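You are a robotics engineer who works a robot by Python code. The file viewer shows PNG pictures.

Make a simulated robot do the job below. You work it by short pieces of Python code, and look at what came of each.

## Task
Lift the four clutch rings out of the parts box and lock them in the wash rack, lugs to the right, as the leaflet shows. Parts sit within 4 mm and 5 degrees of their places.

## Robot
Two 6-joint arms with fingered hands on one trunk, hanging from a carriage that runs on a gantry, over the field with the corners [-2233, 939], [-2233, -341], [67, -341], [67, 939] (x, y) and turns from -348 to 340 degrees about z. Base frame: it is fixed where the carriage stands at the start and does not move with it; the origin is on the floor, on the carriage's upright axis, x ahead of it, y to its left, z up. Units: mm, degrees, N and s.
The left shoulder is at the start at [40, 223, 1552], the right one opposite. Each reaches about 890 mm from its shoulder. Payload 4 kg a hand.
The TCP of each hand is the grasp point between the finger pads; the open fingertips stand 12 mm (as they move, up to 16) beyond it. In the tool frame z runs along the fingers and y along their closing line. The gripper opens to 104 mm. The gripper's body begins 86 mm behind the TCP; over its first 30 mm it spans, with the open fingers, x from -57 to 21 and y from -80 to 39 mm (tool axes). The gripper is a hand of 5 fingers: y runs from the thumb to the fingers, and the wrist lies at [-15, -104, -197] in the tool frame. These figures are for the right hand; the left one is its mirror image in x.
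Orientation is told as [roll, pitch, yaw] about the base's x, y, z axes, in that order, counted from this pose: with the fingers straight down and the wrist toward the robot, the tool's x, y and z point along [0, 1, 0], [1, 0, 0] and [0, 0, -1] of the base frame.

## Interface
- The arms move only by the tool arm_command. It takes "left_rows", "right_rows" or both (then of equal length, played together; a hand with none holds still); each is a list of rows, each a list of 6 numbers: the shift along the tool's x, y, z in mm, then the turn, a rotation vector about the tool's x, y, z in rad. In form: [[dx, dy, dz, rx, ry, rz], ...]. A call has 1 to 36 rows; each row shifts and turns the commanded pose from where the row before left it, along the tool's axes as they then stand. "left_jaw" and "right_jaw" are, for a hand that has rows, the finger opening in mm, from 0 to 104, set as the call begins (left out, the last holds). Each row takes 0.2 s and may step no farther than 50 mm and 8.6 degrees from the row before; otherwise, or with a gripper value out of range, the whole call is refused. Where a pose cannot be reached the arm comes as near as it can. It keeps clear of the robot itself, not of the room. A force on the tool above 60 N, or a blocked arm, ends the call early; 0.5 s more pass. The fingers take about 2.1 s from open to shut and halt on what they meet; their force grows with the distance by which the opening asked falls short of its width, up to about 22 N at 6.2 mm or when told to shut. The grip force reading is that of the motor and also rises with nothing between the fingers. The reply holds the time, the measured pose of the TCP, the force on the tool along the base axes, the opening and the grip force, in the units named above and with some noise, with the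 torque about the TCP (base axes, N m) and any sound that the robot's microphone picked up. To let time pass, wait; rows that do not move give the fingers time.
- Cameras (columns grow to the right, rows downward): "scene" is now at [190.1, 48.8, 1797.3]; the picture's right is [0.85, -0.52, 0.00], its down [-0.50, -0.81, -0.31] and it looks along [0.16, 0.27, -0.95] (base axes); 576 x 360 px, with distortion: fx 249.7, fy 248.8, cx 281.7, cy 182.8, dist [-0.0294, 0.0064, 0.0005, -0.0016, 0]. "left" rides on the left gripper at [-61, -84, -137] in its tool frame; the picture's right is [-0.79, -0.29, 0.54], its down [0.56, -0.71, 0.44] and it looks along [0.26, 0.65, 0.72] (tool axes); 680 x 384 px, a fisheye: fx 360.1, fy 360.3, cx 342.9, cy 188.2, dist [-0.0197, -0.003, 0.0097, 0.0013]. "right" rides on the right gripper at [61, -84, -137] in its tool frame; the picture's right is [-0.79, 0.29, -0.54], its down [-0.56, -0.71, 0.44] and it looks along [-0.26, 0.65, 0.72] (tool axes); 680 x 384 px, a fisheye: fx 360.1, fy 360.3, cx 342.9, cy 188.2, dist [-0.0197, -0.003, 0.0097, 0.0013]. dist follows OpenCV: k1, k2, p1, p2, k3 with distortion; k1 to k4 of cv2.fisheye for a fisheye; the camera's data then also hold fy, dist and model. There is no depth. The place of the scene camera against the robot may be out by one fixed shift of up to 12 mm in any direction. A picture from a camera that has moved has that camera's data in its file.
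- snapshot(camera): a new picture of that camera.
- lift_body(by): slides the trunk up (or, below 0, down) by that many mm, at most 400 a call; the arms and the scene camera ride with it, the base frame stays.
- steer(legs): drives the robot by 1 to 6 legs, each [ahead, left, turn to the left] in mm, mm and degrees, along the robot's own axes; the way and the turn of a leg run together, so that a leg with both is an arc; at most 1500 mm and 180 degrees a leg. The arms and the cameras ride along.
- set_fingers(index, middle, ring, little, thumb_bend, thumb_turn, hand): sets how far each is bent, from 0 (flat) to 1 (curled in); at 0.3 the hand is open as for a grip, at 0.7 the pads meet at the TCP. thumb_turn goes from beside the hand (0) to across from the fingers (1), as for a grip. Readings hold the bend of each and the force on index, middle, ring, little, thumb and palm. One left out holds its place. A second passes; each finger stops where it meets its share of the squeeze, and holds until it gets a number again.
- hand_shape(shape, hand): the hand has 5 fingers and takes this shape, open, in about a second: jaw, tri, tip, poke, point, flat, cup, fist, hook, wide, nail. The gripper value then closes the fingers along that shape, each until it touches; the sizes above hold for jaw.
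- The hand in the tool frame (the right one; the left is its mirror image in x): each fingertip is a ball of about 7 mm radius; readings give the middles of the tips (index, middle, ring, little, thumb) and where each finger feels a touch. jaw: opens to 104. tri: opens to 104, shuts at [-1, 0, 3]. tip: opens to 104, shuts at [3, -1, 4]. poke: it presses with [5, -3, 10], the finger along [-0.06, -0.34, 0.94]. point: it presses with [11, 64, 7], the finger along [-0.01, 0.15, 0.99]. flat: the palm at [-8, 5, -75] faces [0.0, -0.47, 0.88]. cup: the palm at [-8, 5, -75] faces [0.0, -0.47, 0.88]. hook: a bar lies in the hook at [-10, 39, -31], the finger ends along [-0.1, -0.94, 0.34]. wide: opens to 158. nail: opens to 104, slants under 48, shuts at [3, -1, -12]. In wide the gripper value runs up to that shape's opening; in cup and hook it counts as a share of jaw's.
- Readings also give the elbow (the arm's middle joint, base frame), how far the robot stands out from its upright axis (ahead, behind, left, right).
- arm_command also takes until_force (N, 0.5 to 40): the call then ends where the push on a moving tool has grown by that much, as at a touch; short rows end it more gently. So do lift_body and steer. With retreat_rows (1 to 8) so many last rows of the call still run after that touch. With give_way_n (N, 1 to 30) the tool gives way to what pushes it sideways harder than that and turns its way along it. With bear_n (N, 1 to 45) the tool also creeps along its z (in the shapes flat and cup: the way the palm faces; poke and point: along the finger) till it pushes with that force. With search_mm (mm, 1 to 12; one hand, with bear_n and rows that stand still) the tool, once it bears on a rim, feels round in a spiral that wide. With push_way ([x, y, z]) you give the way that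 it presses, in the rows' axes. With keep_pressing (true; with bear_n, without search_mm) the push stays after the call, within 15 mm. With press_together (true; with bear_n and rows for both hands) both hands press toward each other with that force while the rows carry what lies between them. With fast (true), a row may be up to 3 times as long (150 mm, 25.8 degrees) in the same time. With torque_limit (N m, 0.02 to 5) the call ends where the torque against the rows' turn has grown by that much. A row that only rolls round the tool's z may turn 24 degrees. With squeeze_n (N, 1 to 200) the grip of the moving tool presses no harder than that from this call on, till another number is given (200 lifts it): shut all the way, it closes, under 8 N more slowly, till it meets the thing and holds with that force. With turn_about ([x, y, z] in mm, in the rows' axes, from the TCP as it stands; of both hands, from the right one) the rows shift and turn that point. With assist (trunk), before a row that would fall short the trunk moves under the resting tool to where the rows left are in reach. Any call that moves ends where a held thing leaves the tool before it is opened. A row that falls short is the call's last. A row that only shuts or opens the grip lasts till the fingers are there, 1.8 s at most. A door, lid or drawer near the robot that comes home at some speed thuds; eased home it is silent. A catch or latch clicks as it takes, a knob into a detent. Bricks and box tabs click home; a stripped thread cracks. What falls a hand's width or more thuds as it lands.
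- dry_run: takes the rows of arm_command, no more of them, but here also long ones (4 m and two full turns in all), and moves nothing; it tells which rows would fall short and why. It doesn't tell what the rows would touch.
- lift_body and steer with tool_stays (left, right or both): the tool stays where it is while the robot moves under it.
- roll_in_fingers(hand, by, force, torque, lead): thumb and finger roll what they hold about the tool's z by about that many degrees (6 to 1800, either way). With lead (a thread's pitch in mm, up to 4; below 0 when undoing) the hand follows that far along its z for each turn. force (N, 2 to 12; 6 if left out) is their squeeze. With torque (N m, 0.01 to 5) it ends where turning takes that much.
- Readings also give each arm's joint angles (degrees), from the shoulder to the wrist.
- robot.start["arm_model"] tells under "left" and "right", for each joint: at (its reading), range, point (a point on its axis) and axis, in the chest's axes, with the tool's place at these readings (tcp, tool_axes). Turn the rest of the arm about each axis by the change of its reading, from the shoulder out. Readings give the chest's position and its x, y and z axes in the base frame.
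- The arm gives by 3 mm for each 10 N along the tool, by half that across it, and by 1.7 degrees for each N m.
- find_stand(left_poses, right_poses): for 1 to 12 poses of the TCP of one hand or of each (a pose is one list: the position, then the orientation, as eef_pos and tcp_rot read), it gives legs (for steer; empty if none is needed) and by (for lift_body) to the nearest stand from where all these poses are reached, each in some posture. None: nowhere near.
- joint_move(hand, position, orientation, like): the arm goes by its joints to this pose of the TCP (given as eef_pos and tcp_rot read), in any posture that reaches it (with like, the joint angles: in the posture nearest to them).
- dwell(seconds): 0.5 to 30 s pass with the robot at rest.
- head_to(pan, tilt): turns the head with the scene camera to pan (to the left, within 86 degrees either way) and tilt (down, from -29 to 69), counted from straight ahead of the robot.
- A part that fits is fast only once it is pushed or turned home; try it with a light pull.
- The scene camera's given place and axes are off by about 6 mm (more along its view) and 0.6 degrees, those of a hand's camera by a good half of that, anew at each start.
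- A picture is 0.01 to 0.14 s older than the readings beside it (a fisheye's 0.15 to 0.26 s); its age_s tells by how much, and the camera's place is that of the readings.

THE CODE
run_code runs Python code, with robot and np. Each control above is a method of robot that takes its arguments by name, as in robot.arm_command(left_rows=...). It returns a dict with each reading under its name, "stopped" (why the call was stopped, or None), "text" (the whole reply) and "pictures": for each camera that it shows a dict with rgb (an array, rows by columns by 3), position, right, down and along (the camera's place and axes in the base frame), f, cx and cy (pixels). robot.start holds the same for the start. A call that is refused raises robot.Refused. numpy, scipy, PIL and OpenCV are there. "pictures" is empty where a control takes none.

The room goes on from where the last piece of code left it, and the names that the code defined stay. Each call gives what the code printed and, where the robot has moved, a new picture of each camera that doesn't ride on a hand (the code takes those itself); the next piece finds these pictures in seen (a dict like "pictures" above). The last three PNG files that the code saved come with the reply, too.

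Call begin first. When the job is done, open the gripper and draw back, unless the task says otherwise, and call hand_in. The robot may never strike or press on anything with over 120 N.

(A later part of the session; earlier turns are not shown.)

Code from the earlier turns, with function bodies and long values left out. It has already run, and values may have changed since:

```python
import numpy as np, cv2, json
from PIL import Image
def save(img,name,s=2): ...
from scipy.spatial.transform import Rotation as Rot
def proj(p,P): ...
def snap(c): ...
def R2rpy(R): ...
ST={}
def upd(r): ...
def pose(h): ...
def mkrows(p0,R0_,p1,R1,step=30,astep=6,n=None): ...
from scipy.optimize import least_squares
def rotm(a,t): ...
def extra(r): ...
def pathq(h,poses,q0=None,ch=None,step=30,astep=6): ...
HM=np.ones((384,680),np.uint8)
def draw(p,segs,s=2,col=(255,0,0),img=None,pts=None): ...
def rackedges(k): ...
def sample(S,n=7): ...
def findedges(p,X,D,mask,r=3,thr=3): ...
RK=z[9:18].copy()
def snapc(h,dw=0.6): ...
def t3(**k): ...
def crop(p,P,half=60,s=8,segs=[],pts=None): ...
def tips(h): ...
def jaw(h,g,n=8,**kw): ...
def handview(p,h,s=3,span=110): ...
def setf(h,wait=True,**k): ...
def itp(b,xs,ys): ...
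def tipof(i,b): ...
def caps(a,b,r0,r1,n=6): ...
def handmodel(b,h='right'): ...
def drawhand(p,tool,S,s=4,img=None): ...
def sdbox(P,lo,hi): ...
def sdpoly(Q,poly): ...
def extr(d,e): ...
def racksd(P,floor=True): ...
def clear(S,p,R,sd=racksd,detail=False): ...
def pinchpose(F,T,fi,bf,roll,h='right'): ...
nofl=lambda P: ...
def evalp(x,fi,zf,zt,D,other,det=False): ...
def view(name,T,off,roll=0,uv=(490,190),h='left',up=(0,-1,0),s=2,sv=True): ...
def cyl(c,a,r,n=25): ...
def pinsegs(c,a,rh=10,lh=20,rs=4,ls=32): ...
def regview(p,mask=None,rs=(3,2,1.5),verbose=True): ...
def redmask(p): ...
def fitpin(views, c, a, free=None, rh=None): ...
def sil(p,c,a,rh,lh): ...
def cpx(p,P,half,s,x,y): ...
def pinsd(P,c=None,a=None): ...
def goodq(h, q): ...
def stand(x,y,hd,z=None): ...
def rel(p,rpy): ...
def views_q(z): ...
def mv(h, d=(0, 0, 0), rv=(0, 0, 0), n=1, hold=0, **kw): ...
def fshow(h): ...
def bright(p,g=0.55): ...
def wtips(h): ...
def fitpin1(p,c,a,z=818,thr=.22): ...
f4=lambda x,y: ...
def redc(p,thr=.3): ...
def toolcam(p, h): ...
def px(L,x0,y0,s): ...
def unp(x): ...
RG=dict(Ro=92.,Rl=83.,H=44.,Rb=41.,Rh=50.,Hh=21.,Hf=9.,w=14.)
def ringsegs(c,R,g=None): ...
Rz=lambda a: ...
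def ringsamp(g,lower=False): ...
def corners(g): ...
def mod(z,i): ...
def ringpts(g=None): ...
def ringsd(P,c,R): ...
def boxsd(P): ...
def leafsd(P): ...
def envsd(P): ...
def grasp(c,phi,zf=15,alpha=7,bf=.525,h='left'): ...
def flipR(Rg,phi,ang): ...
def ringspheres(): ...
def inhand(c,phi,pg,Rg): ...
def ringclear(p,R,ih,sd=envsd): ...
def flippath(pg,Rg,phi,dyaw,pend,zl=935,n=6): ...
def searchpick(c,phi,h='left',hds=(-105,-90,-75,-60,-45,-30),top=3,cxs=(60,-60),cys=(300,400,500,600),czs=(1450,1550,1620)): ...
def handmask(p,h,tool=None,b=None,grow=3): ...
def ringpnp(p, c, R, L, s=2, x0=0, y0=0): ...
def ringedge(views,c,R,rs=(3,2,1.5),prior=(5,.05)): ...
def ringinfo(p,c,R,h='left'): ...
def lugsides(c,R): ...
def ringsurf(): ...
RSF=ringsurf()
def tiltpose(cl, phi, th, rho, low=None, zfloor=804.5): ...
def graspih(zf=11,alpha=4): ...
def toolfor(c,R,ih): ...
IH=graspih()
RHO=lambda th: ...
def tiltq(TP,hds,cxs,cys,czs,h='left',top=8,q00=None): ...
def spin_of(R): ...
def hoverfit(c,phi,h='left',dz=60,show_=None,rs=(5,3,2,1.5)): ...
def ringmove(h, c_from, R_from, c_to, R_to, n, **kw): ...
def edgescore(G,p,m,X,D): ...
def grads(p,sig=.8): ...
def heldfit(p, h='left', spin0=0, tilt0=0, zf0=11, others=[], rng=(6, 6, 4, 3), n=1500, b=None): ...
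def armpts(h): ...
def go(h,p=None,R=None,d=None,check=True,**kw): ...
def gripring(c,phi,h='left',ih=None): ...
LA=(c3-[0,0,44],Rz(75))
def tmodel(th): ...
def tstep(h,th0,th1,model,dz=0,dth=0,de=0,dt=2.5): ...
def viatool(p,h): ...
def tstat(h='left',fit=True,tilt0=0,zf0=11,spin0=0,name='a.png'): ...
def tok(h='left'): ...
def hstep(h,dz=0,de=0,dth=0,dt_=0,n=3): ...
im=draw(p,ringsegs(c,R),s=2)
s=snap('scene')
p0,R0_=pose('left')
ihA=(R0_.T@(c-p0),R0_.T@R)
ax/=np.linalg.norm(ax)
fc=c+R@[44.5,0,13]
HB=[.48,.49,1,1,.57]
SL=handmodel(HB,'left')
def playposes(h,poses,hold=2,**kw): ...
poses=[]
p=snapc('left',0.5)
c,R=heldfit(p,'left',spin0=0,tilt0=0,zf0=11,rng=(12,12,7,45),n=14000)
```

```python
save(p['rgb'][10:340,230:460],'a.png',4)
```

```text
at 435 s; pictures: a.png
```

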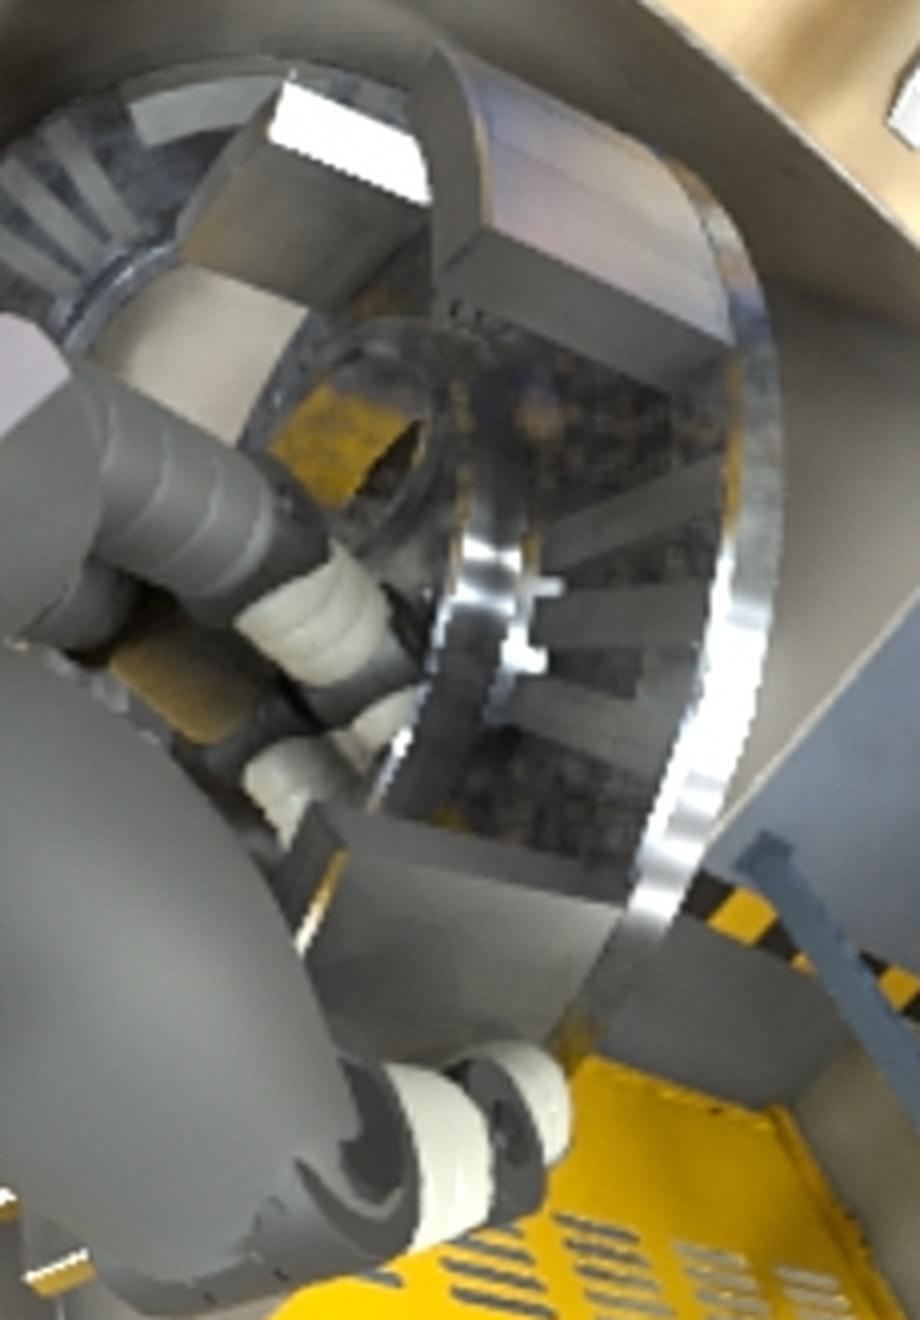

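```python
def ringsamp2():
    X,D=ringsamp(RG);X=[X];D=[D];Ro,Rl,w=RG['Ro'],RG['Rl'],RG['w']
    def arc(r,z,ang):
        a=np.radians(ang);X.append(np.c_[r*np.cos(a),r*np.sin(a),z+0*a]);D.append(np.c_[-np.sin(a),np.cos(a),0*a])
    al=np.arange(0,360,3.);arc(Ro,0,al);arc(Ro,9,al[np.abs((al+36)%72-36)>w+1]);arc(RG['Rb'],0,np.arange(0,360,8.))
    for k in range(5):
        for sg in(-1,1):
            a=np.radians(72*k+sg*w);z=np.linspace(13,41,7)
            for r in(Ro,Rl): X.append(np.c_[r*np.cos(a)+0*z,r*np.sin(a)+0*z,z]);D.append(np.tile([0,0,1.],(7,1)))
    return np.concatenate(X),np.concatenate(D)
RX2,RD2=ringsamp2()
def ringvis(X,cam,c,R):
    d=cam-X;d/=np.linalg.norm(d,axis=1,keepdims=True);ok=np.ones(len(X),bool)
    for t in np.r_[2,3.5,5,np.arange(7,190,3.)]:
        ok&=ringsd(X+d*t,c,R)>-.35
    return ok
def ringedge2(views,c,R,rs=(4,3,2,1.5),prior=(5,.05),verbose=False):
    x=np.zeros(6)
    def mod(x,v): R1=Rot.from_rotvec(x[3:]).as_matrix()@R;return RX2[v]@R1.T+c+x[:3],RD2[v]@R1.T
    V=[ringvis(RX2@R.T+c,np.array(p['position']),c,R) for p,m in views]
    for r_ in rs:
        E=[findedges(p,*mod(x,v),m,r=r_,thr=4) for (p,m),v in zip(views,V)]
        def res(x): return np.concatenate([(((proj(p,mod(x,v)[0])-u)*nn).sum(1))[ok] for (p,m),v,(u,nn,ok) in zip(views,V,E)])
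        def f(x):
            out=res(x);return np.r_[np.sign(out)*np.sqrt(np.log1p((out/.6)**2))*.6,x[:3]/prior[0],x[3:]/prior[1]]
        s=least_squares(f,x,x_scale='jac');x=s.x
    o=res(x);sc=(np.abs(o)<.6).sum()
    if verbose: print('n',len(o),'inl',sc,'med',np.median(np.abs(o)).round(2))
    return c+x[:3],Rot.from_rotvec(x[3:]).as_matrix()@R,sc
def heldinfo(h,c,R,tool=None):
    P,Rt=tool or pose(h);T=np.array(ST[h+'_fingertips']);Tr=(T[[0,1,4]]@Rt.T+P-c)@R;rel=Rot.from_matrix(IH[1].T@Rt.T@R).as_rotvec(degrees=True)
    print('centre',c.round(1),'tilt',np.degrees(np.arccos(R[2,2])).round(1),'az',np.degrees(np.arctan2(-R[1,2],-R[0,2])).round(1),'lean',np.degrees(np.arctan2(R[2,1],R[2,0])).round(1),'rel',rel.round(1),'tips',Tr.round(1).tolist())
def heldfit2(p,h,c,R,n=12,sp=(3,4),others=[],name='a.png',b=None):
    m=handmask(p,h,b=b);rs=np.random.RandomState(1);out=[]
    for i in range(n):
        k=0 if i==0 else 1;Q=Rot.from_rotvec(np.radians(rs.randn(3)*sp[1]*k)).as_matrix();f=c+R@[50,0,15]
        out.append(ringedge2([(p,m)]+others,f+Q@(c-f)+rs.randn(3)*sp[0]*k*.6,Q@R,rs=(6,4,3,2,1.5)))
    out.sort(key=lambda t:-t[2]);c,R,sc=ringedge2([(p,m)]+others,*out[0][:2],rs=(2,1.5),verbose=True);print([int(o[2]) for o in out[:6]])
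    heldinfo(h,c,R,p['tool'])
    if name:
        v=ringvis(RX2@R.T+c,np.array(p['position']),c,R);im=cv2.resize(p['rgb'],None,fx=2,fy=2,interpolation=cv2.INTER_CUBIC)
        for u in (proj(p,RX2[v]@R.T+c)+.5)*2-.5: cv2.circle(im,(int(round(u[0])),int(round(u[1]))),1,(255,0,0),-1)
        Image.fromarray(im).save(name)
    return c,R
import time;t0=time.time()
c,R=heldfit2(p,'left',c,R);print(time.time()-t0)
```

```text
n 171 inl 112 med 0.47
[110, 106, 91, 73, 72, 67]
centre [432.5 189.  959.9] tilt 87.0 az 99.3 lean 3.5 rel [23.4 -3.3  5.9] tips [[41.8, 9.5, 10.8], [38.3, -7.5, 16.1], [93.1, -3.5, 11.9]]
5.253288984298706
at 435 s; pictures: a.png
```

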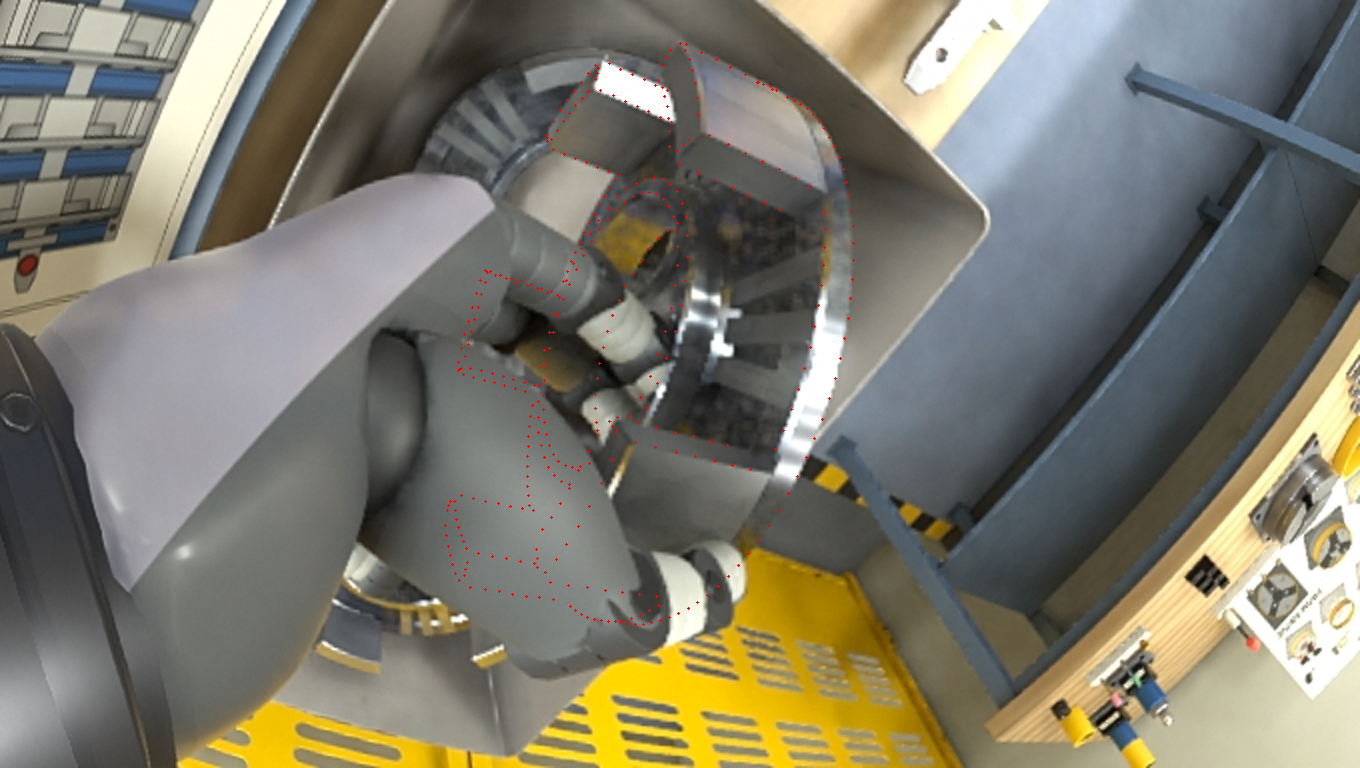

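```python
p0,R0_=p['tool'];ihA=(R0_.T@(c-p0),R0_.T@R)
RUP=np.array([[0,0,-1.],[0,1,0],[1,0,0]]);print(np.linalg.det(RUP))
BAYX=[RK[0]+1.5*RK[3]-k*RK[3] for k in range(4)];print(BAYX)
def baypose(k,z=905.): return np.array([BAYX[k]+22,118.2,z]),RUP
cb,Rb=baypose(0)
pt,Rt=toolfor(cb,Rb,ihA);print(pt,R2rpy(Rt),Rt.round(2),clear(SL,pt,Rt,envsd,True))
TP=[toolfor(cb+[0,0,130],Rb,ihA),toolfor(cb+[0,0,60],Rb,ihA),(pt,Rt),(pt-Rt[:,2]*50+[0,0,30],Rt)]
o=tiltq(TP,[-60,-75,-90,-105,-120,-135],range(-450,70,100),range(200,750,100),[1500,1609],top=16,q00=ST['left_joint angles'])
```

```text
1.0
[np.float64(205.0742756187799), np.float64(135.97222683604906), np.float64(66.87017805331826), np.float64(-2.231870729412549)]
[212.43 116.57 980.93] [-31.21  80.22 125.52] [[-0.4  -0.1   0.91]
 [-0.91  0.14 -0.38]
 [-0.09 -0.99 -0.15]] {'index': 23.6, 'middle': 28.4, 'ring': 64.6, 'little': 74.9, 'thumb': 76.7, 'palm': 76.2, 'wrist': 136.5}
left 40.9 -105 -450 600 1500 [-25.  62.   0.  92.  13. -72. -81.] [ -6.  38.   0.  63.  -8. -56. -91.] [ -6.  38.   0.  63.  -8. -56. -91.] [-16.  40.   0.  82.  -6. -69. -88.]
left 39.0 -75 -450 400 1500 [  -5.   27.    0.  103.  -13.  -76. -122.] [  -3.   19.    0.   78.  -25.  -54. -115.] [  -3.   19.    0.   78.  -25.  -54. -115.] [ -10.   17.    0.   94.  -26.  -63. -117.]
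left 38.7 -90 -450 400 1609 [-27.  38.   0.  91. -13. -60. -90.] [-10.  24.   0.  54. -34. -37. -82.] [-10.  24.   0.  54. -34. -37. -82.] [-21.  23.   0.  75. -30. -49. -86.]
left 37.1 -90 -450 500 1500 [ -11.   42.    0.   99.   -3.  -78. -103.] [  -4.   28.    0.   72.  -18.  -57. -102.] [  -4.   28.    0.   72.  -18.  -57. -102.] [ -11.   27.    0.   89.  -18.  -68. -102.]
left 37.1 -105 -350 500 1609 [-29.  35.   0.  96. -14. -73. -80.] [-14.  22.   0.  60. -30. -51. -75.] [-14.  22.   0.  60. -30. -51. -75.] [-21.  20.   0.  78. -30. -62. -78.]
left 36.2 -75 -450 300 1609 [ -22.   29.    0.   94.  -19.  -55. -106.] [-10.  20.   0.  58. -40. -32. -92.] [-10.  20.   0.  58. -40. -32. -92.] [-20.  18.   0.  78. -36. -42. -97.]
left 32.3 -90 -450 600 1500 [  13.   30.    0.   78.  -13.  -74. -117.] [  18.   22.    0.   47.  -26.  -51. -106.] [  18.   22.    0.   47.  -26.  -51. -106.] [   9.   21.    0.   70.  -23.  -65. -109.]
left 32.3 -105 -350 700 1500 [  10.   34.    0.   78.  -11.  -83. -104.] [ 16.  25.   0.  48. -23. -59. -95.] [ 16.  25.   0.  48. -23. -59. -95.] [  8.  24.   0.  68. -22. -73. -98.]
left 31.7 -90 -350 400 1609 [-25.  23.   0. 100. -26. -69. -96.] [-15.  15.   0.  66. -41. -47. -83.] [-15.  15.   0.  66. -41. -47. -83.] [-22.  11.   0.  82. -41. -56. -87.]
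left 31.3 -120 -250 600 1609 [-27.  35.   0.  95. -10. -84. -71.] [-12.  22.   0.  59. -25. -61. -68.] [-12.  22.   0.  59. -25. -61. -68.] [-17.  20.   0.  76. -26. -73. -71.]
left 29.4 -75 -450 500 1500 [  14.   16.    0.   85.  -21.  -73. -129.] [  15.   12.    0.   58.  -32.  -50. -116.] [  15.   12.    0.   58.  -32.  -50. -116.] [   7.   10.    0.   77.  -31.  -61. -120.]
left 29.3 -90 -350 600 1500 [  11.   18.    0.   87.  -25.  -83. -117.] [  12.   13.    0.   61.  -33.  -61. -104.] [  12.   13.    0.   61.  -33.  -61. -104.] [   7.   10.    0.   77.  -35.  -71. -108.]
left 29.3 -105 -450 500 1609 [-34.  48.   0.  86.  -3. -60. -74.] [-10.  30.   0.  44. -26. -37. -74.] [-10.  30.   0.  44. -26. -37. -74.] [-22.  31.   0.  69. -21. -52. -76.]
left 29.0 -90 -350 500 1609 [  -7.   18.    0.   87.  -27.  -69. -104.] [  2.  13.   0.  50. -43. -46. -86.] [  2.  13.   0.  50. -43. -46. -86.] [ -6.   9.   0.  69. -41. -56. -92.]
left 28.4 -120 -350 600 1609 [-38.  49.   0.  89.   2. -70. -62.] [-13.  30.   0.  49. -18. -49. -68.] [-13.  30.   0.  49. -18. -49. -68.] [-23.  30.   0.  71. -16. -63. -68.]
left 28.3 -75 -450 300 1500 [-31.  47.   0. 116.  -6. -71. -99.] [ -20.   27.    0.   90.  -21.  -52. -106.] [ -20.   27.    0.   90.  -21.  -52. -106.] [ -28.   26.    0.  104.  -23.  -60. -105.]
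at 435 s; pictures: none, as the robot has not moved
```

```python
def ringpath(c0,R0,c1,R1,n,ease=True):
    # keep the ring upright: yaw and the small rest rotation are blended separately
    az=lambda R:np.arctan2(-R[1,2],-R[0,2]);a0,a1=az(R0),az(R1);da=(a1-a0+np.pi)%(2*np.pi)-np.pi
    A0=rotm([0,0,1],-a0)@R0;A1=rotm([0,0,1],-a1)@R1;rv=Rot.from_matrix(A1@A0.T).as_rotvec();out=[]
    for t in np.linspace(0,1,n+1)[1:]:
        s=t*t*(3-2*t) if ease else t
        out.append((c0+(c1-c0)*s,rotm([0,0,1],a0+da*s)@Rot.from_rotvec(rv*s).as_matrix()@A0))
    return out
def checkpath(h,RP,ih,S,obst=[],ch=None,q0=None,sd=None):
    sd=sd or envsd;TP=[toolfor(a,b,ih) for a,b in RP];qs,w,j=pathq(h,TP,q0=q0,ch=ch);mr=mh=999
    for (a,b),(pt,Rt) in zip(RP,TP):
        X=RSF[::3]@b.T+a;mr=min([mr,sd(X).min()]+[ringsd(X,*o_).min() for o_ in obst]);mh=min(mh,clear(S,pt,Rt,sd))
    g=min(goodq(h,q) for q in qs)
    print('ring clr',round(mr,1),'hand clr',round(mh,1),'ikerr',round(w,1),'jump',round(j,1),'margin',round(g,1),'qend',qs[-1].round())
    return TP,(w<1 and g>2 and mr>0 and mh>0),qs
TB=(np.array([638.3,189.3,849.]),Rz(-4.8))
RP=ringpath(c,R,np.array([425,180,1040.]),Rz(48)@RUP,24)
TP,ok,qs=checkpath('left',RP,ihA,SL,[LA,TB]);print(qs[::4].round())
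if ok:
    playposes('left',TP);fshow('left')
    p=snapc('left',.5);P_,R_=p['tool'];c,R=heldfit2(p,'left',P_+R_@ihA[0],R_@ihA[1],n=6)
```

```text
ring clr 32.3 hand clr 69.4 ikerr 0.0 jump 2.8 margin -8.4 qend [-21. -16.   0. 101. -60. -80. -92.]
[[   4.    2.    0.   70.  -23. -107.  -48.]
 [   2.   -0.    0.   73.  -28. -106.  -53.]
 [  -2.   -4.    0.   79.  -38. -103.  -63.]
 [  -8.   -8.    0.   87.  -48.  -97.  -74.]
 [ -14.  -12.    0.   94.  -55.  -89.  -84.]
 [ -19.  -15.    0.   99.  -60.  -82.  -90.]]
at 435 s; pictures: none, as the robot has not moved
```

```python
for az_,cc in [(70,(440,190,1040)),(60,(470,200,1040)),(70,(470,200,1040)),(75,(440,200,1040)),(60,(460,230,1040)),(70,(450,230,1040))]:
    print(az_,cc,end=' ');RP=ringpath(c,R,np.array(cc,float),Rz(az_)@RUP,24)
    TP,ok,qs=checkpath('left',RP,ihA,SL,[LA,TB])
print(ST['robot x, y, heading'],ST['stands out'])
```

```text
70 (440, 190, 1040) ring clr 32.3 hand clr 69.4 ikerr 0.0 jump 1.9 margin 3.1 qend [  -9.   -8.    0.   93.  -50. -100.  -78.]
60 (470, 200, 1040) ring clr 32.5 hand clr 69.5 ikerr 0.0 jump 2.3 margin 7.4 qend [-13.  -5.   0.  97. -49. -93. -85.]
70 (470, 200, 1040) ring clr 32.5 hand clr 69.5 ikerr 0.0 jump 1.9 margin 7.9 qend [  -8.   -3.    0.   92.  -45. -101.  -78.]
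75 (440, 200, 1040) ring clr 32.4 hand clr 69.5 ikerr 0.0 jump 1.6 margin 6.1 qend [  -8.   -6.    0.   92.  -47. -104.  -74.]
60 (460, 230, 1040) ring clr 32.4 hand clr 69.6 ikerr 0.0 jump 2.3 margin 8.0 qend [-18.  -4.   0. 101. -48. -92. -84.]
70 (450, 230, 1040) ring clr 32.4 hand clr 69.6 ikerr 0.0 jump 1.9 margin 7.7 qend [ -14.   -4.    0.   98.  -46. -100.  -78.]
[-17.3, 198.8, -60.1] [459.0, 94.0, 407.0, 421.0]
at 435 s; pictures: none, as the robot has not moved
```

```python
RP=ringpath(c,R,np.array([470,215,1040.]),Rz(60)@RUP,24)
TP,ok,qs=checkpath('left',RP,ihA,SL,[LA,TB])
if ok:
    playposes('left',TP);fshow('left')
    p=snapc('left',.5);P_,R_=p['tool'];c,R=heldfit2(p,'left',P_+R_@ihA[0],R_@ihA[1],n=6)
```

```text
ring clr 32.5 hand clr 69.6 ikerr 0.0 jump 2.3 margin 8.0 qend [-15.  -4.   0.  98. -48. -93. -85.]
left pos [465.8, 201.5, 1115.7] rot [-30.1, 80.1, -173.4] F [-0.2, 0.2, -20.4] M [-0.03, -0.02, -0.01] gap 41.5 gf 21.9 J [-15.1, -3.8, 0.0, 98.6, -47.4, -92.9, -84.5] stopped None
   ff [17.4, 17.7, 0.0, 0.0, 13.6, 0.0] tips [[-8.7, 34.8, 4.2], [9.2, 36.4, 6.4], [26.6, -3.6, -65.7], [43.1, -7.4, -71.2], [-0.9, -17.4, 0.7]]
n 168 inl 103 med 0.51
[102, 85, 66, 54, 50, 49]
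centre [ 467.4  215.1 1039.8] tilt 89.4 az 64.4 lean 0.7 rel [27.8 -2.6  5.4] tips [[41.6, 7.1, 9.1], [38.3, -9.5, 15.7], [93.0, -5.1, 11.6]]
at 441 s; pictures: scene, a.png
```

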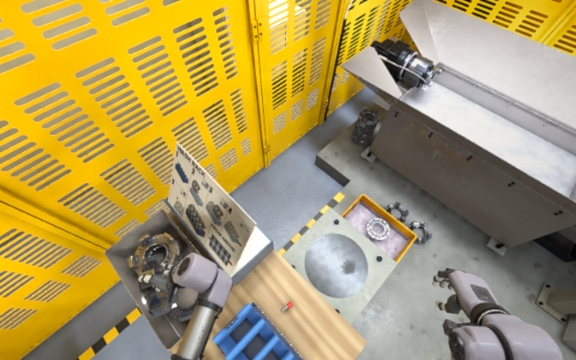

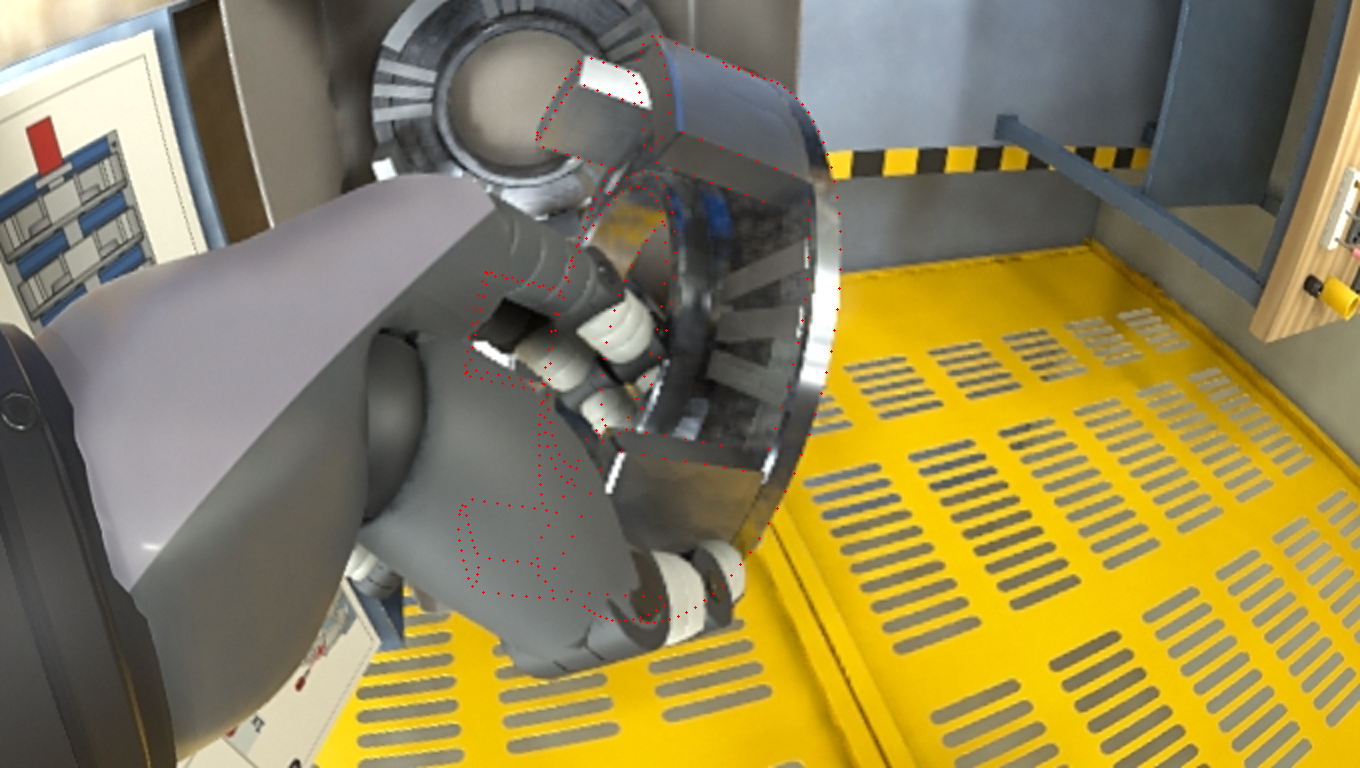

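```python
p1=snapc('left',2.0);m=handmask(p1,'left')
c1,R1,sc=ringedge2([(p1,m)],c,R,rs=(4,3,2,1.5),verbose=True);heldinfo('left',c1,R1)
a=p['rgb'].astype(float).mean(2);b=p1['rgb'].astype(float).mean(2)
save(np.dstack([a,b,b]).clip(0,255).astype(np.uint8)[:340,200:480],'a.png',3);fshow('left');print(ST['left_touch'])
```

```text
n 173 inl 108 med 0.5
centre [ 467.9  214.7 1039.2] tilt 89.0 az 63.9 lean 0.7 rel [27.3 -2.2  5.4] tips [[42.1, 7.5, 9.3], [38.8, -9.1, 15.7], [93.5, -4.7, 11.9]]
left pos [465.6, 201.4, 1115.7] rot [-29.7, 80.1, -173.0] F [-0.2, 0.3, -19.4] M [-0.08, -0.02, -0.01] gap 41.5 gf 22.5 J [-15.2, -3.8, 0.0, 98.7, -47.4, -93.0, -84.6] stopped None
   ff [17.4, 17.4, 0.0, 0.0, 13.5, 0.0] tips [[-8.7, 34.8, 4.2], [9.2, 36.4, 6.4], [26.6, -3.6, -65.7], [43.1, -7.4, -71.2], [-0.9, -17.4, 0.7]]
[[-8.8, 33.7, 4.2], [11.3, 32.7, 5.9], None, None, [-1.5, -12.9, 2.1]]
at 443 s; pictures: scene, a.png
```

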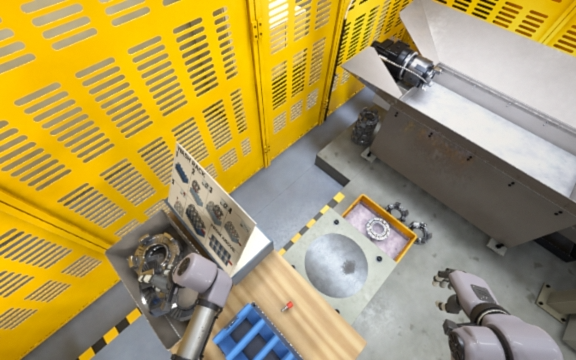

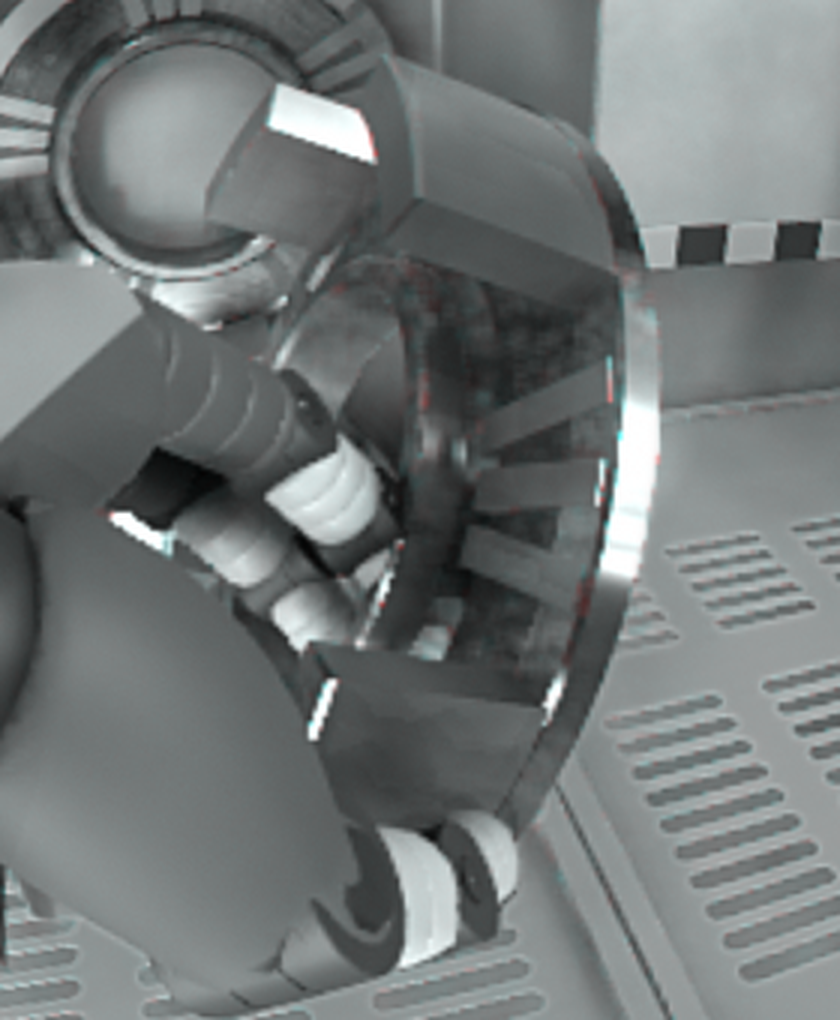

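```python
def arc(x,y,hd,**kw):
    x0,y0,h0=ST['robot x, y, heading'];d=(rotm([0,0,1],np.radians(-h0))@[x-x0,y-y0,0])[:2];t=np.radians(hd-h0)
    A=np.eye(2) if abs(t)<1e-3 else np.array([[np.sin(t),-(1-np.cos(t))],[1-np.cos(t),np.sin(t)]])/t
    v=np.linalg.solve(A,d);r=upd(robot.steer(legs=[[float(v[0]),float(v[1]),float(hd-h0)]],**kw));print(extra(r),r['stopped'],ST['robot x, y, heading'],ST['clock']);return r
c,R=c1,R1;P_,R_=p1['tool'];ihA=(R_.T@(c-P_),R_.T@R)
TP=[toolfor(cb+[0,0,130],Rb,ihA),toolfor(cb+[0,0,60],Rb,ihA),toolfor(cb,Rb,ihA)];TP.append((TP[-1][0]-TP[-1][1][:,2]*50+[0,0,30],TP[-1][1]))
o=tiltq(TP,[-105,-115],[-330,-280,-230],[480,530,580],[1609],top=8,q00=ST['left_joint angles'])
arc(-300,530,-110,until_force=15);fshow('left')
p=snapc('left',.6);P_,R_=p['tool'];c,R=heldfit2(p,'left',P_+R_@ihA[0],R_@ihA[1],n=6)
```

```text
left 40.9 -105 -330 530 1609 [-24.  31.   0.  94. -18. -72. -85.] [-11.  21.   0.  58. -35. -49. -76.] [-11.  21.   0.  58. -35. -49. -76.] [-18.  18.   0.  76. -34. -60. -80.]
left 37.5 -115 -280 580 1609 [-27.  34.   0.  95. -14. -77. -76.] [-13.  22.   0.  59. -30. -55. -71.] [-13.  22.   0.  59. -30. -55. -71.] [-19.  19.   0.  76. -30. -66. -74.]
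left 34.1 -115 -330 580 1609 [-32.  42.   0.  92.  -8. -72. -72.] [-13.  26.   0.  54. -27. -49. -70.] [-13.  26.   0.  54. -27. -49. -70.] [-21.  25.   0.  74. -25. -62. -72.]
left 33.4 -105 -280 580 1609 [-12.  23.   0.  89. -24. -75. -93.] [ -1.  16.   0.  52. -39. -52. -78.] [ -1.  16.   0.  52. -39. -52. -78.] [ -9.  12.   0.  70. -38. -62. -83.]
left 33.2 -115 -230 580 1609 [-23.  26.   0.  96. -21. -82. -81.] [-11.  17.   0.  62. -34. -60. -72.] [-11.  17.   0.  62. -34. -60. -72.] [-16.  13.   0.  77. -36. -69. -76.]
left 32.6 -105 -330 580 1609 [-14.  30.   0.  86. -18. -71. -90.] [ -1.  20.   0.  48. -36. -47. -78.] [ -1.  20.   0.  48. -36. -47. -78.] [-10.  18.   0.  68. -33. -59. -83.]
left 32.5 -105 -280 530 1609 [-21.  23.   0.  96. -25. -76. -89.] [-11.  16.   0.  62. -39. -54. -77.] [-11.  16.   0.  62. -39. -54. -77.] [-17.  12.   0.  77. -39. -63. -81.]
left 32.4 -105 -330 480 1609 [-34.  33.   0. 100. -19. -71. -79.] [-19.  21.   0.  65. -35. -50. -73.] [-19.  21.   0.  65. -35. -50. -73.] [-26.  17.   0.  81. -36. -60. -77.]
[] None [-299.2, 530.6, -110.0] 452.1
left pos [8.7, 161.6, 1115.4] rot [-29.8, 80.1, 137.1] F [0.7, 0.5, -19.2] M [-0.06, 0.05, 0.0] gap 41.9 gf 22.1 J [-15.1, -3.8, 0.0, 98.6, -47.3, -92.9, -84.5] stopped None
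   ff [17.5, 17.6, 0.1, 0.1, 13.3, 0.1] tips [[-8.7, 34.8, 4.2], [9.2, 36.4, 6.4], [26.6, -3.6, -65.7], [43.1, -7.4, -71.2], [-0.7, -17.1, 1.3]]
n 181 inl 114 med 0.47
[112, 102, 83, 80, 75, 50]
centre [  23.2  168.2 1035.2] tilt 88.0 az 15.0 lean 0.7 rel [28.1 -1.1  5.7] tips [[45.6, 8.5, 12.4], [42.2, -8.0, 19.0], [96.6, -4.0, 15.9]]
at 453 s; pictures: scene, a.png
```

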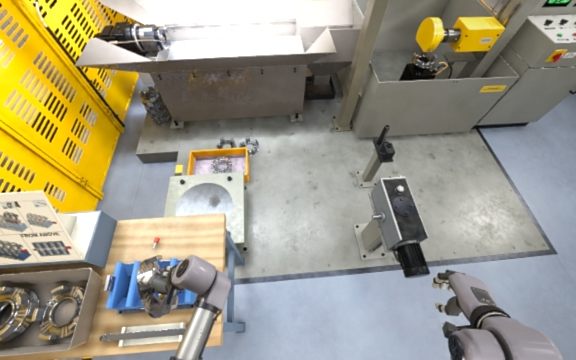

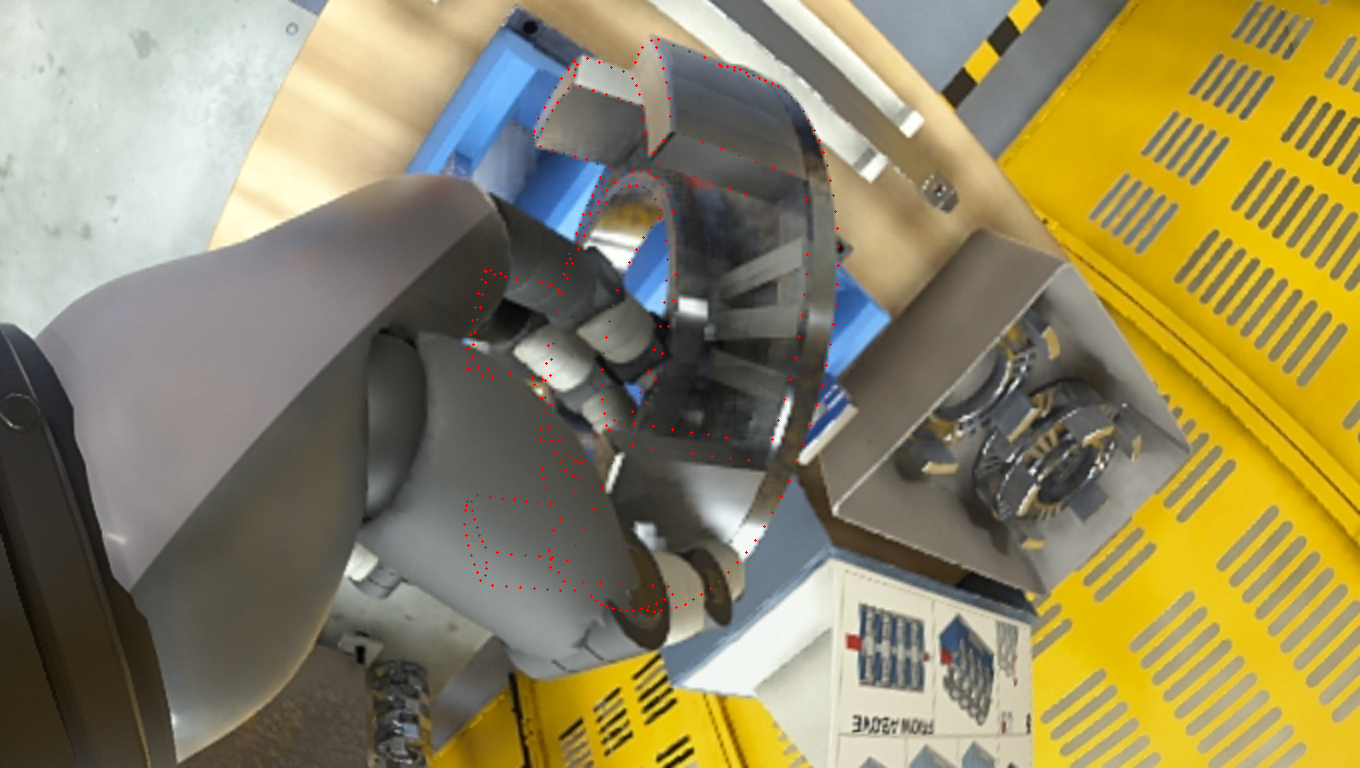

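```python
def ringedge2(views,c,R,rs=(4,3,2,1.5),prior=(5,.05),verbose=False,tipsW=None):
    x=np.zeros(6)
    def mod(x,v): R1=Rot.from_rotvec(x[3:]).as_matrix()@R;return RX2[v]@R1.T+c+x[:3],RD2[v]@R1.T
    V=[ringvis(RX2@R.T+c,np.array(p['position']),c,R) for p,m in views]
    for r_ in rs:
        E=[findedges(p,*mod(x,v),m,r=r_,thr=4) for (p,m),v in zip(views,V)]
        def res(x): return np.concatenate([(((proj(p,mod(x,v)[0])-u)*nn).sum(1))[ok] for (p,m),v,(u,nn,ok) in zip(views,V,E)])
        def f(x):
            out=res(x);e=[]
            if tipsW is not None:
                L=(tipsW-c-x[:3])@(Rot.from_rotvec(x[3:]).as_matrix()@R);e=[(np.hypot(L[:,0],L[:,1]).mean()-58.0)*3]
            return np.r_[np.sign(out)*np.sqrt(np.log1p((out/.6)**2))*.6,x[:3]/prior[0],x[3:]/prior[1],e]
        s=least_squares(f,x,x_scale='jac');x=s.x
    o=res(x);sc=(np.abs(o)<.6).sum()
    if verbose: print('n',len(o),'inl',sc,'med',np.median(np.abs(o)).round(2))
    return c+x[:3],Rot.from_rotvec(x[3:]).as_matrix()@R,sc
def heldfit2(p,h,c,R,n=12,sp=(3,4),others=[],name='a.png',b=None,usetips=True,rack=False):
    m=handmask(p,h,b=b);rs=np.random.RandomState(1);out=[];P_,R_=p['tool'];tw=np.array(ST[h+'_fingertips'])[[0,1,4]]@R_.T+P_ if usetips else None
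    for i in range(n):
        k=0 if i==0 else 1;Q=Rot.from_rotvec(np.radians(rs.randn(3)*sp[1]*k)).as_matrix();f=c+R@[50,0,15]
        out.append(ringedge2([(p,m)]+others,f+Q@(c-f)+rs.randn(3)*sp[0]*k*.6,Q@R,rs=(6,4,3,2,1.5),tipsW=tw))
    out.sort(key=lambda t:-t[2]);c,R,sc=ringedge2([(p,m)]+others,*out[0][:2],rs=(2,1.5),verbose=True,tipsW=tw);print([int(o[2]) for o in out[:6]])
    heldinfo(h,c,R,p['tool'])
    if name:
        v=ringvis(RX2@R.T+c,np.array(p['position']),c,R);im=cv2.resize(p['rgb'],None,fx=2,fy=2,interpolation=cv2.INTER_CUBIC)
        if rack: im=draw(p,RSEG,s=2,col=(0,255,0))
        for u in (proj(p,RX2[v]@R.T+c)+.5)*2-.5: cv2.circle(im,(int(round(u[0])),int(round(u[1]))),1,(255,0,0),-1)
        Image.fromarray(im).save(name)
    return c,R
c,R=heldfit2(p,'left',P_+R_@ihA[0],R_@ihA[1],n=8)
ihA=(R_.T@(c-P_),R_.T@R)
RP=ringpath(c,R,cb+[-3,0,130],Rb,24)
TP,ok,qs=checkpath('left',RP,ihA,SL)
if ok:
    playposes('left',TP);fshow('left')
    p=snapc('left',.6);P_,R_=p['tool'];c,R=heldfit2(p,'left',P_+R_@ihA[0],R_@ihA[1],n=8)
```

```text
n 174 inl 96 med 0.53
[95, 94, 78, 74, 73, 70]
centre [  20.7  168.1 1039.4] tilt 88.8 az 14.2 lean 0.7 rel [27.3 -2.   5.4] tips [[41.7, 7.9, 9.3], [38.3, -8.7, 15.7], [92.7, -4.6, 11.8]]
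ring clr 26.5 hand clr 135.4 ikerr 0.0 jump 2.3 margin 9.6 qend [-30.  33.   0.  98. -18. -75. -78.]
left pos [209.8, 114.9, 1111.5] rot [-32.4, 81.1, 120.4] F [0.4, 0.7, -19.6] M [0.0, 0.09, -0.01] gap 41.9 gf 22.0 J [-30.0, 32.6, 0.0, 97.9, -17.2, -75.3, -78.3] stopped None
   ff [17.2, 17.8, 0.1, 0.0, 13.3, 0.0] tips [[-8.7, 34.8, 4.2], [9.2, 36.4, 6.4], [26.6, -3.6, -65.7], [43.1, -7.4, -71.2], [-0.7, -17.1, 1.3]]
n 167 inl 96 med 0.5
[100, 76, 69, 64, 61, 58]
centre [ 224.2  117.1 1035. ] tilt 88.7 az 1.0 lean -0.2 rel [28.3 -0.9  5.9] tips [[42.0, 8.2, 10.1], [38.4, -8.3, 16.7], [92.9, -4.5, 13.7]]
at 459 s; pictures: scene, a.png
```

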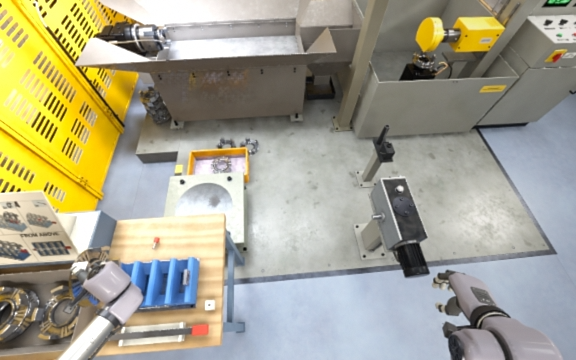

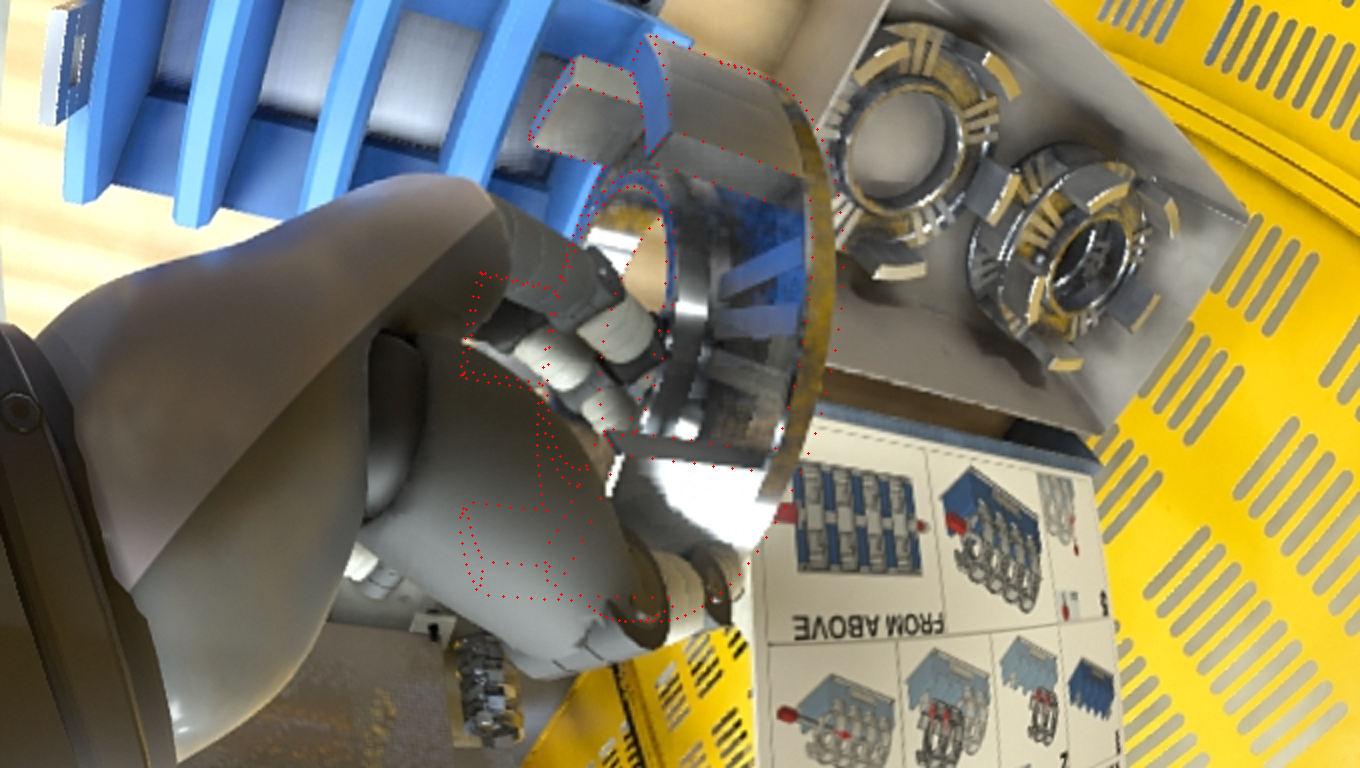

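```python
RSEG=rackedges(RK)
def ringmask(p,c,R,grow=3):
    u=proj(p,RSF@R.T+c);m=np.ones((384,680),np.uint8)
    for uu in u: cv2.circle(m,(int(uu[0]),int(uu[1])),grow+3,0,-1)
    return m
def regheld(p,h,c,R,extra_=[]):
    m=handmask(p,h)&ringmask(p,c,R)&(HM>0).astype(np.uint8)
    for o_ in extra_: m&=ringmask(p,*o_)
    X,D=sample(rackedges(RK),9);x=np.zeros(3)
    for r_ in(5,3,2,1.5):
        u,n,ok=findedges(p,X+x,D,m,r=r_)
        def f(x):
            o_=(((proj(p,X+x)-u)*n).sum(1))[ok];return np.r_[np.sign(o_)*np.sqrt(np.log1p((o_/.6)**2))*.6,x/3]
        x=least_squares(f,x).x
    print('rack seen at offset',x.round(1),ok.sum());return x
off=regheld(p,'left',c,R)
ihA=(R_.T@(c-P_),R_.T@R)
RP=ringpath(c,R,cb+[0,0,85],Rb,10);TP,ok,qs=checkpath('left',RP,ihA,SL)
if ok:
    playposes('left',TP);fshow('left')
    p=snapc('left',.6);P_,R_=p['tool'];c,R=heldfit2(p,'left',P_+R_@ihA[0],R_@ihA[1],n=8,rack=True);off=regheld(p,'left',c,R)
```

```text
rack seen at offset [ 0.8 -0.9  0.5] 127
ring clr 8.5 hand clr 93.0 ikerr 0.0 jump 1.7 margin 35.9 qend [-26.  27.   0.  87. -24. -67. -79.]
left pos [212.2, 116.4, 1065.2] rot [-40.2, 81.7, 111.5] F [0.4, 0.5, -19.5] M [-0.02, 0.12, -0.02] gap 41.9 gf 22.1 J [-25.8, 27.0, 0.0, 86.3, -24.5, -66.9, -78.3] stopped None
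   ff [17.2, 17.7, 0.0, 0.1, 13.3, 0.0] tips [[-8.7, 34.8, 4.2], [9.2, 36.4, 6.4], [26.6, -3.6, -65.7], [43.1, -7.4, -71.2], [-0.7, -17.1, 1.3]]
n 157 inl 95 med 0.43
[97, 85, 76, 69, 64, 62]
centre [227.9 117.5 989.3] tilt 89.8 az 0.3 lean -0.2 rel [28.7 -0.8  6.1] tips [[41.7, 9.3, 10.0], [38.1, -7.1, 16.8], [92.6, -3.5, 13.9]]
rack seen at offset [ 1.3 -0.2  1.1] 113
at 463 s; pictures: scene, a.png
```

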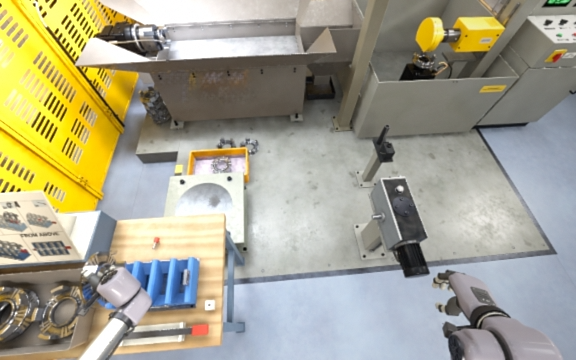

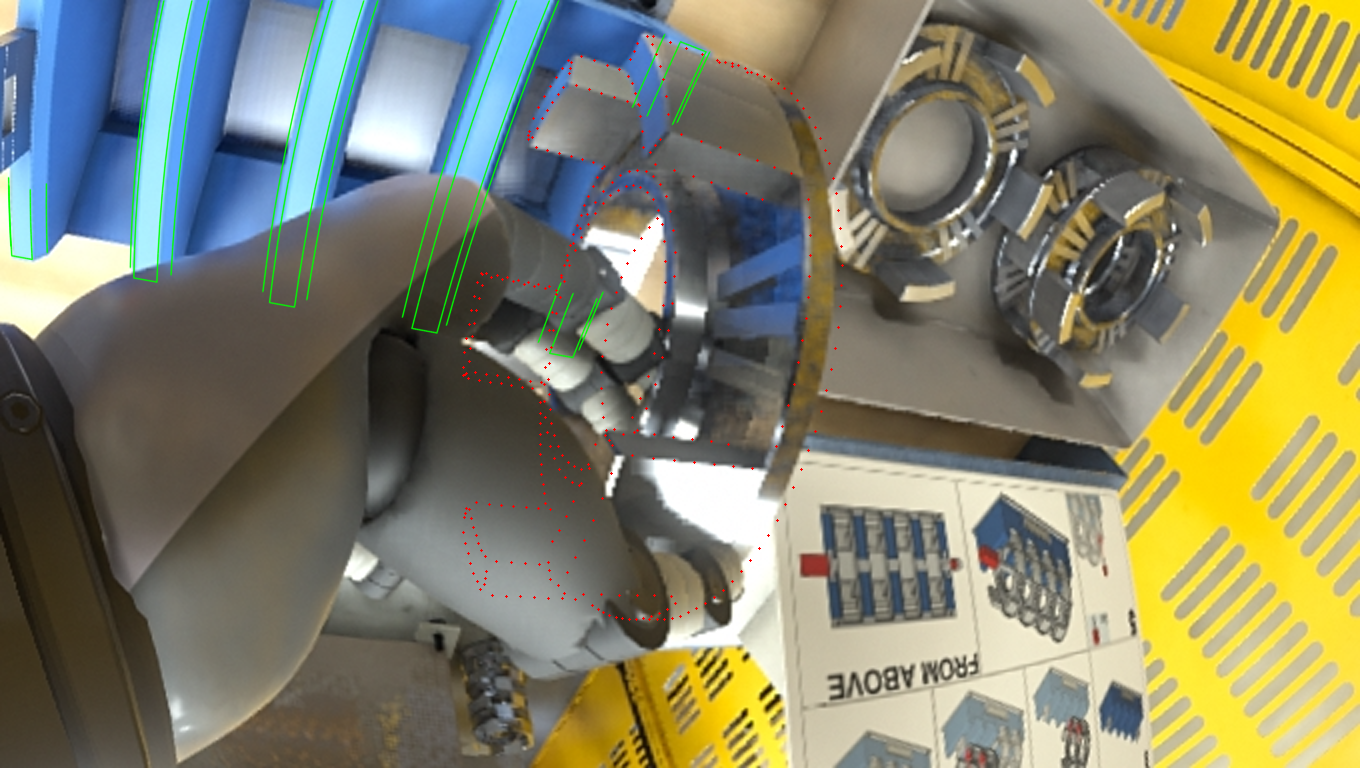

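```python
r=mv('left',(0.5,0.5,-40),n=10,hold=2,until_force=4);fshow('left')
if not r['stopped']:
    r=mv('left',(0,0,-30),n=8,hold=2,until_force=4);fshow('left')
p=snapc('left',.5);P_,R_=p['tool'];c,R=heldfit2(p,'left',P_+R_@ihA[0],R_@ihA[1],n=8,rack=True);off=regheld(p,'left',c,R)
```

```text
left pos [211.5, 115.5, 1024.7] rot [-40.1, 81.8, 111.6] F [0.0, -0.9, -19.3] M [-0.06, 0.12, -0.03] gap 41.9 gf 22.5 J [-21.7, 23.6, 0.0, 75.9, -29.1, -60.3, -76.1] stopped None
   ff [17.3, 17.7, 0.0, 0.0, 13.2, 0.0] tips [[-8.7, 34.8, 4.2], [9.2, 36.4, 6.4], [26.6, -3.6, -65.7], [43.1, -7.4, -71.2], [-0.7, -17.1, 1.3]]
left pos [213.1, 117.2, 994.8] rot [-40.1, 81.8, 111.8] F [0.4, -0.1, -19.6] M [-0.02, 0.11, -0.03] gap 41.9 gf 22.1 J [-18.2, 21.5, 0.0, 66.8, -33.0, -55.0, -73.2] stopped None
   ff [17.2, 17.7, 0.0, 0.0, 13.2, 0.0] tips [[-8.7, 34.8, 4.2], [9.2, 36.4, 6.4], [26.6, -3.6, -65.7], [43.1, -7.4, -71.2], [-0.7, -17.1, 1.3]]
n 171 inl 93 med 0.52
[87, 77, 72, 60, 57, 48]
centre [232.2 118.9 919.6] tilt 91.9 az 1.0 lean -0.1 rel [29.3 -2.8  5.3] tips [[41.4, 8.8, 11.6], [38.2, -7.6, 18.6], [92.5, -3.7, 13.7]]
rack seen at offset [ 3.5 -0.9  0.9] 71
at 468 s; pictures: scene, a.png
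```

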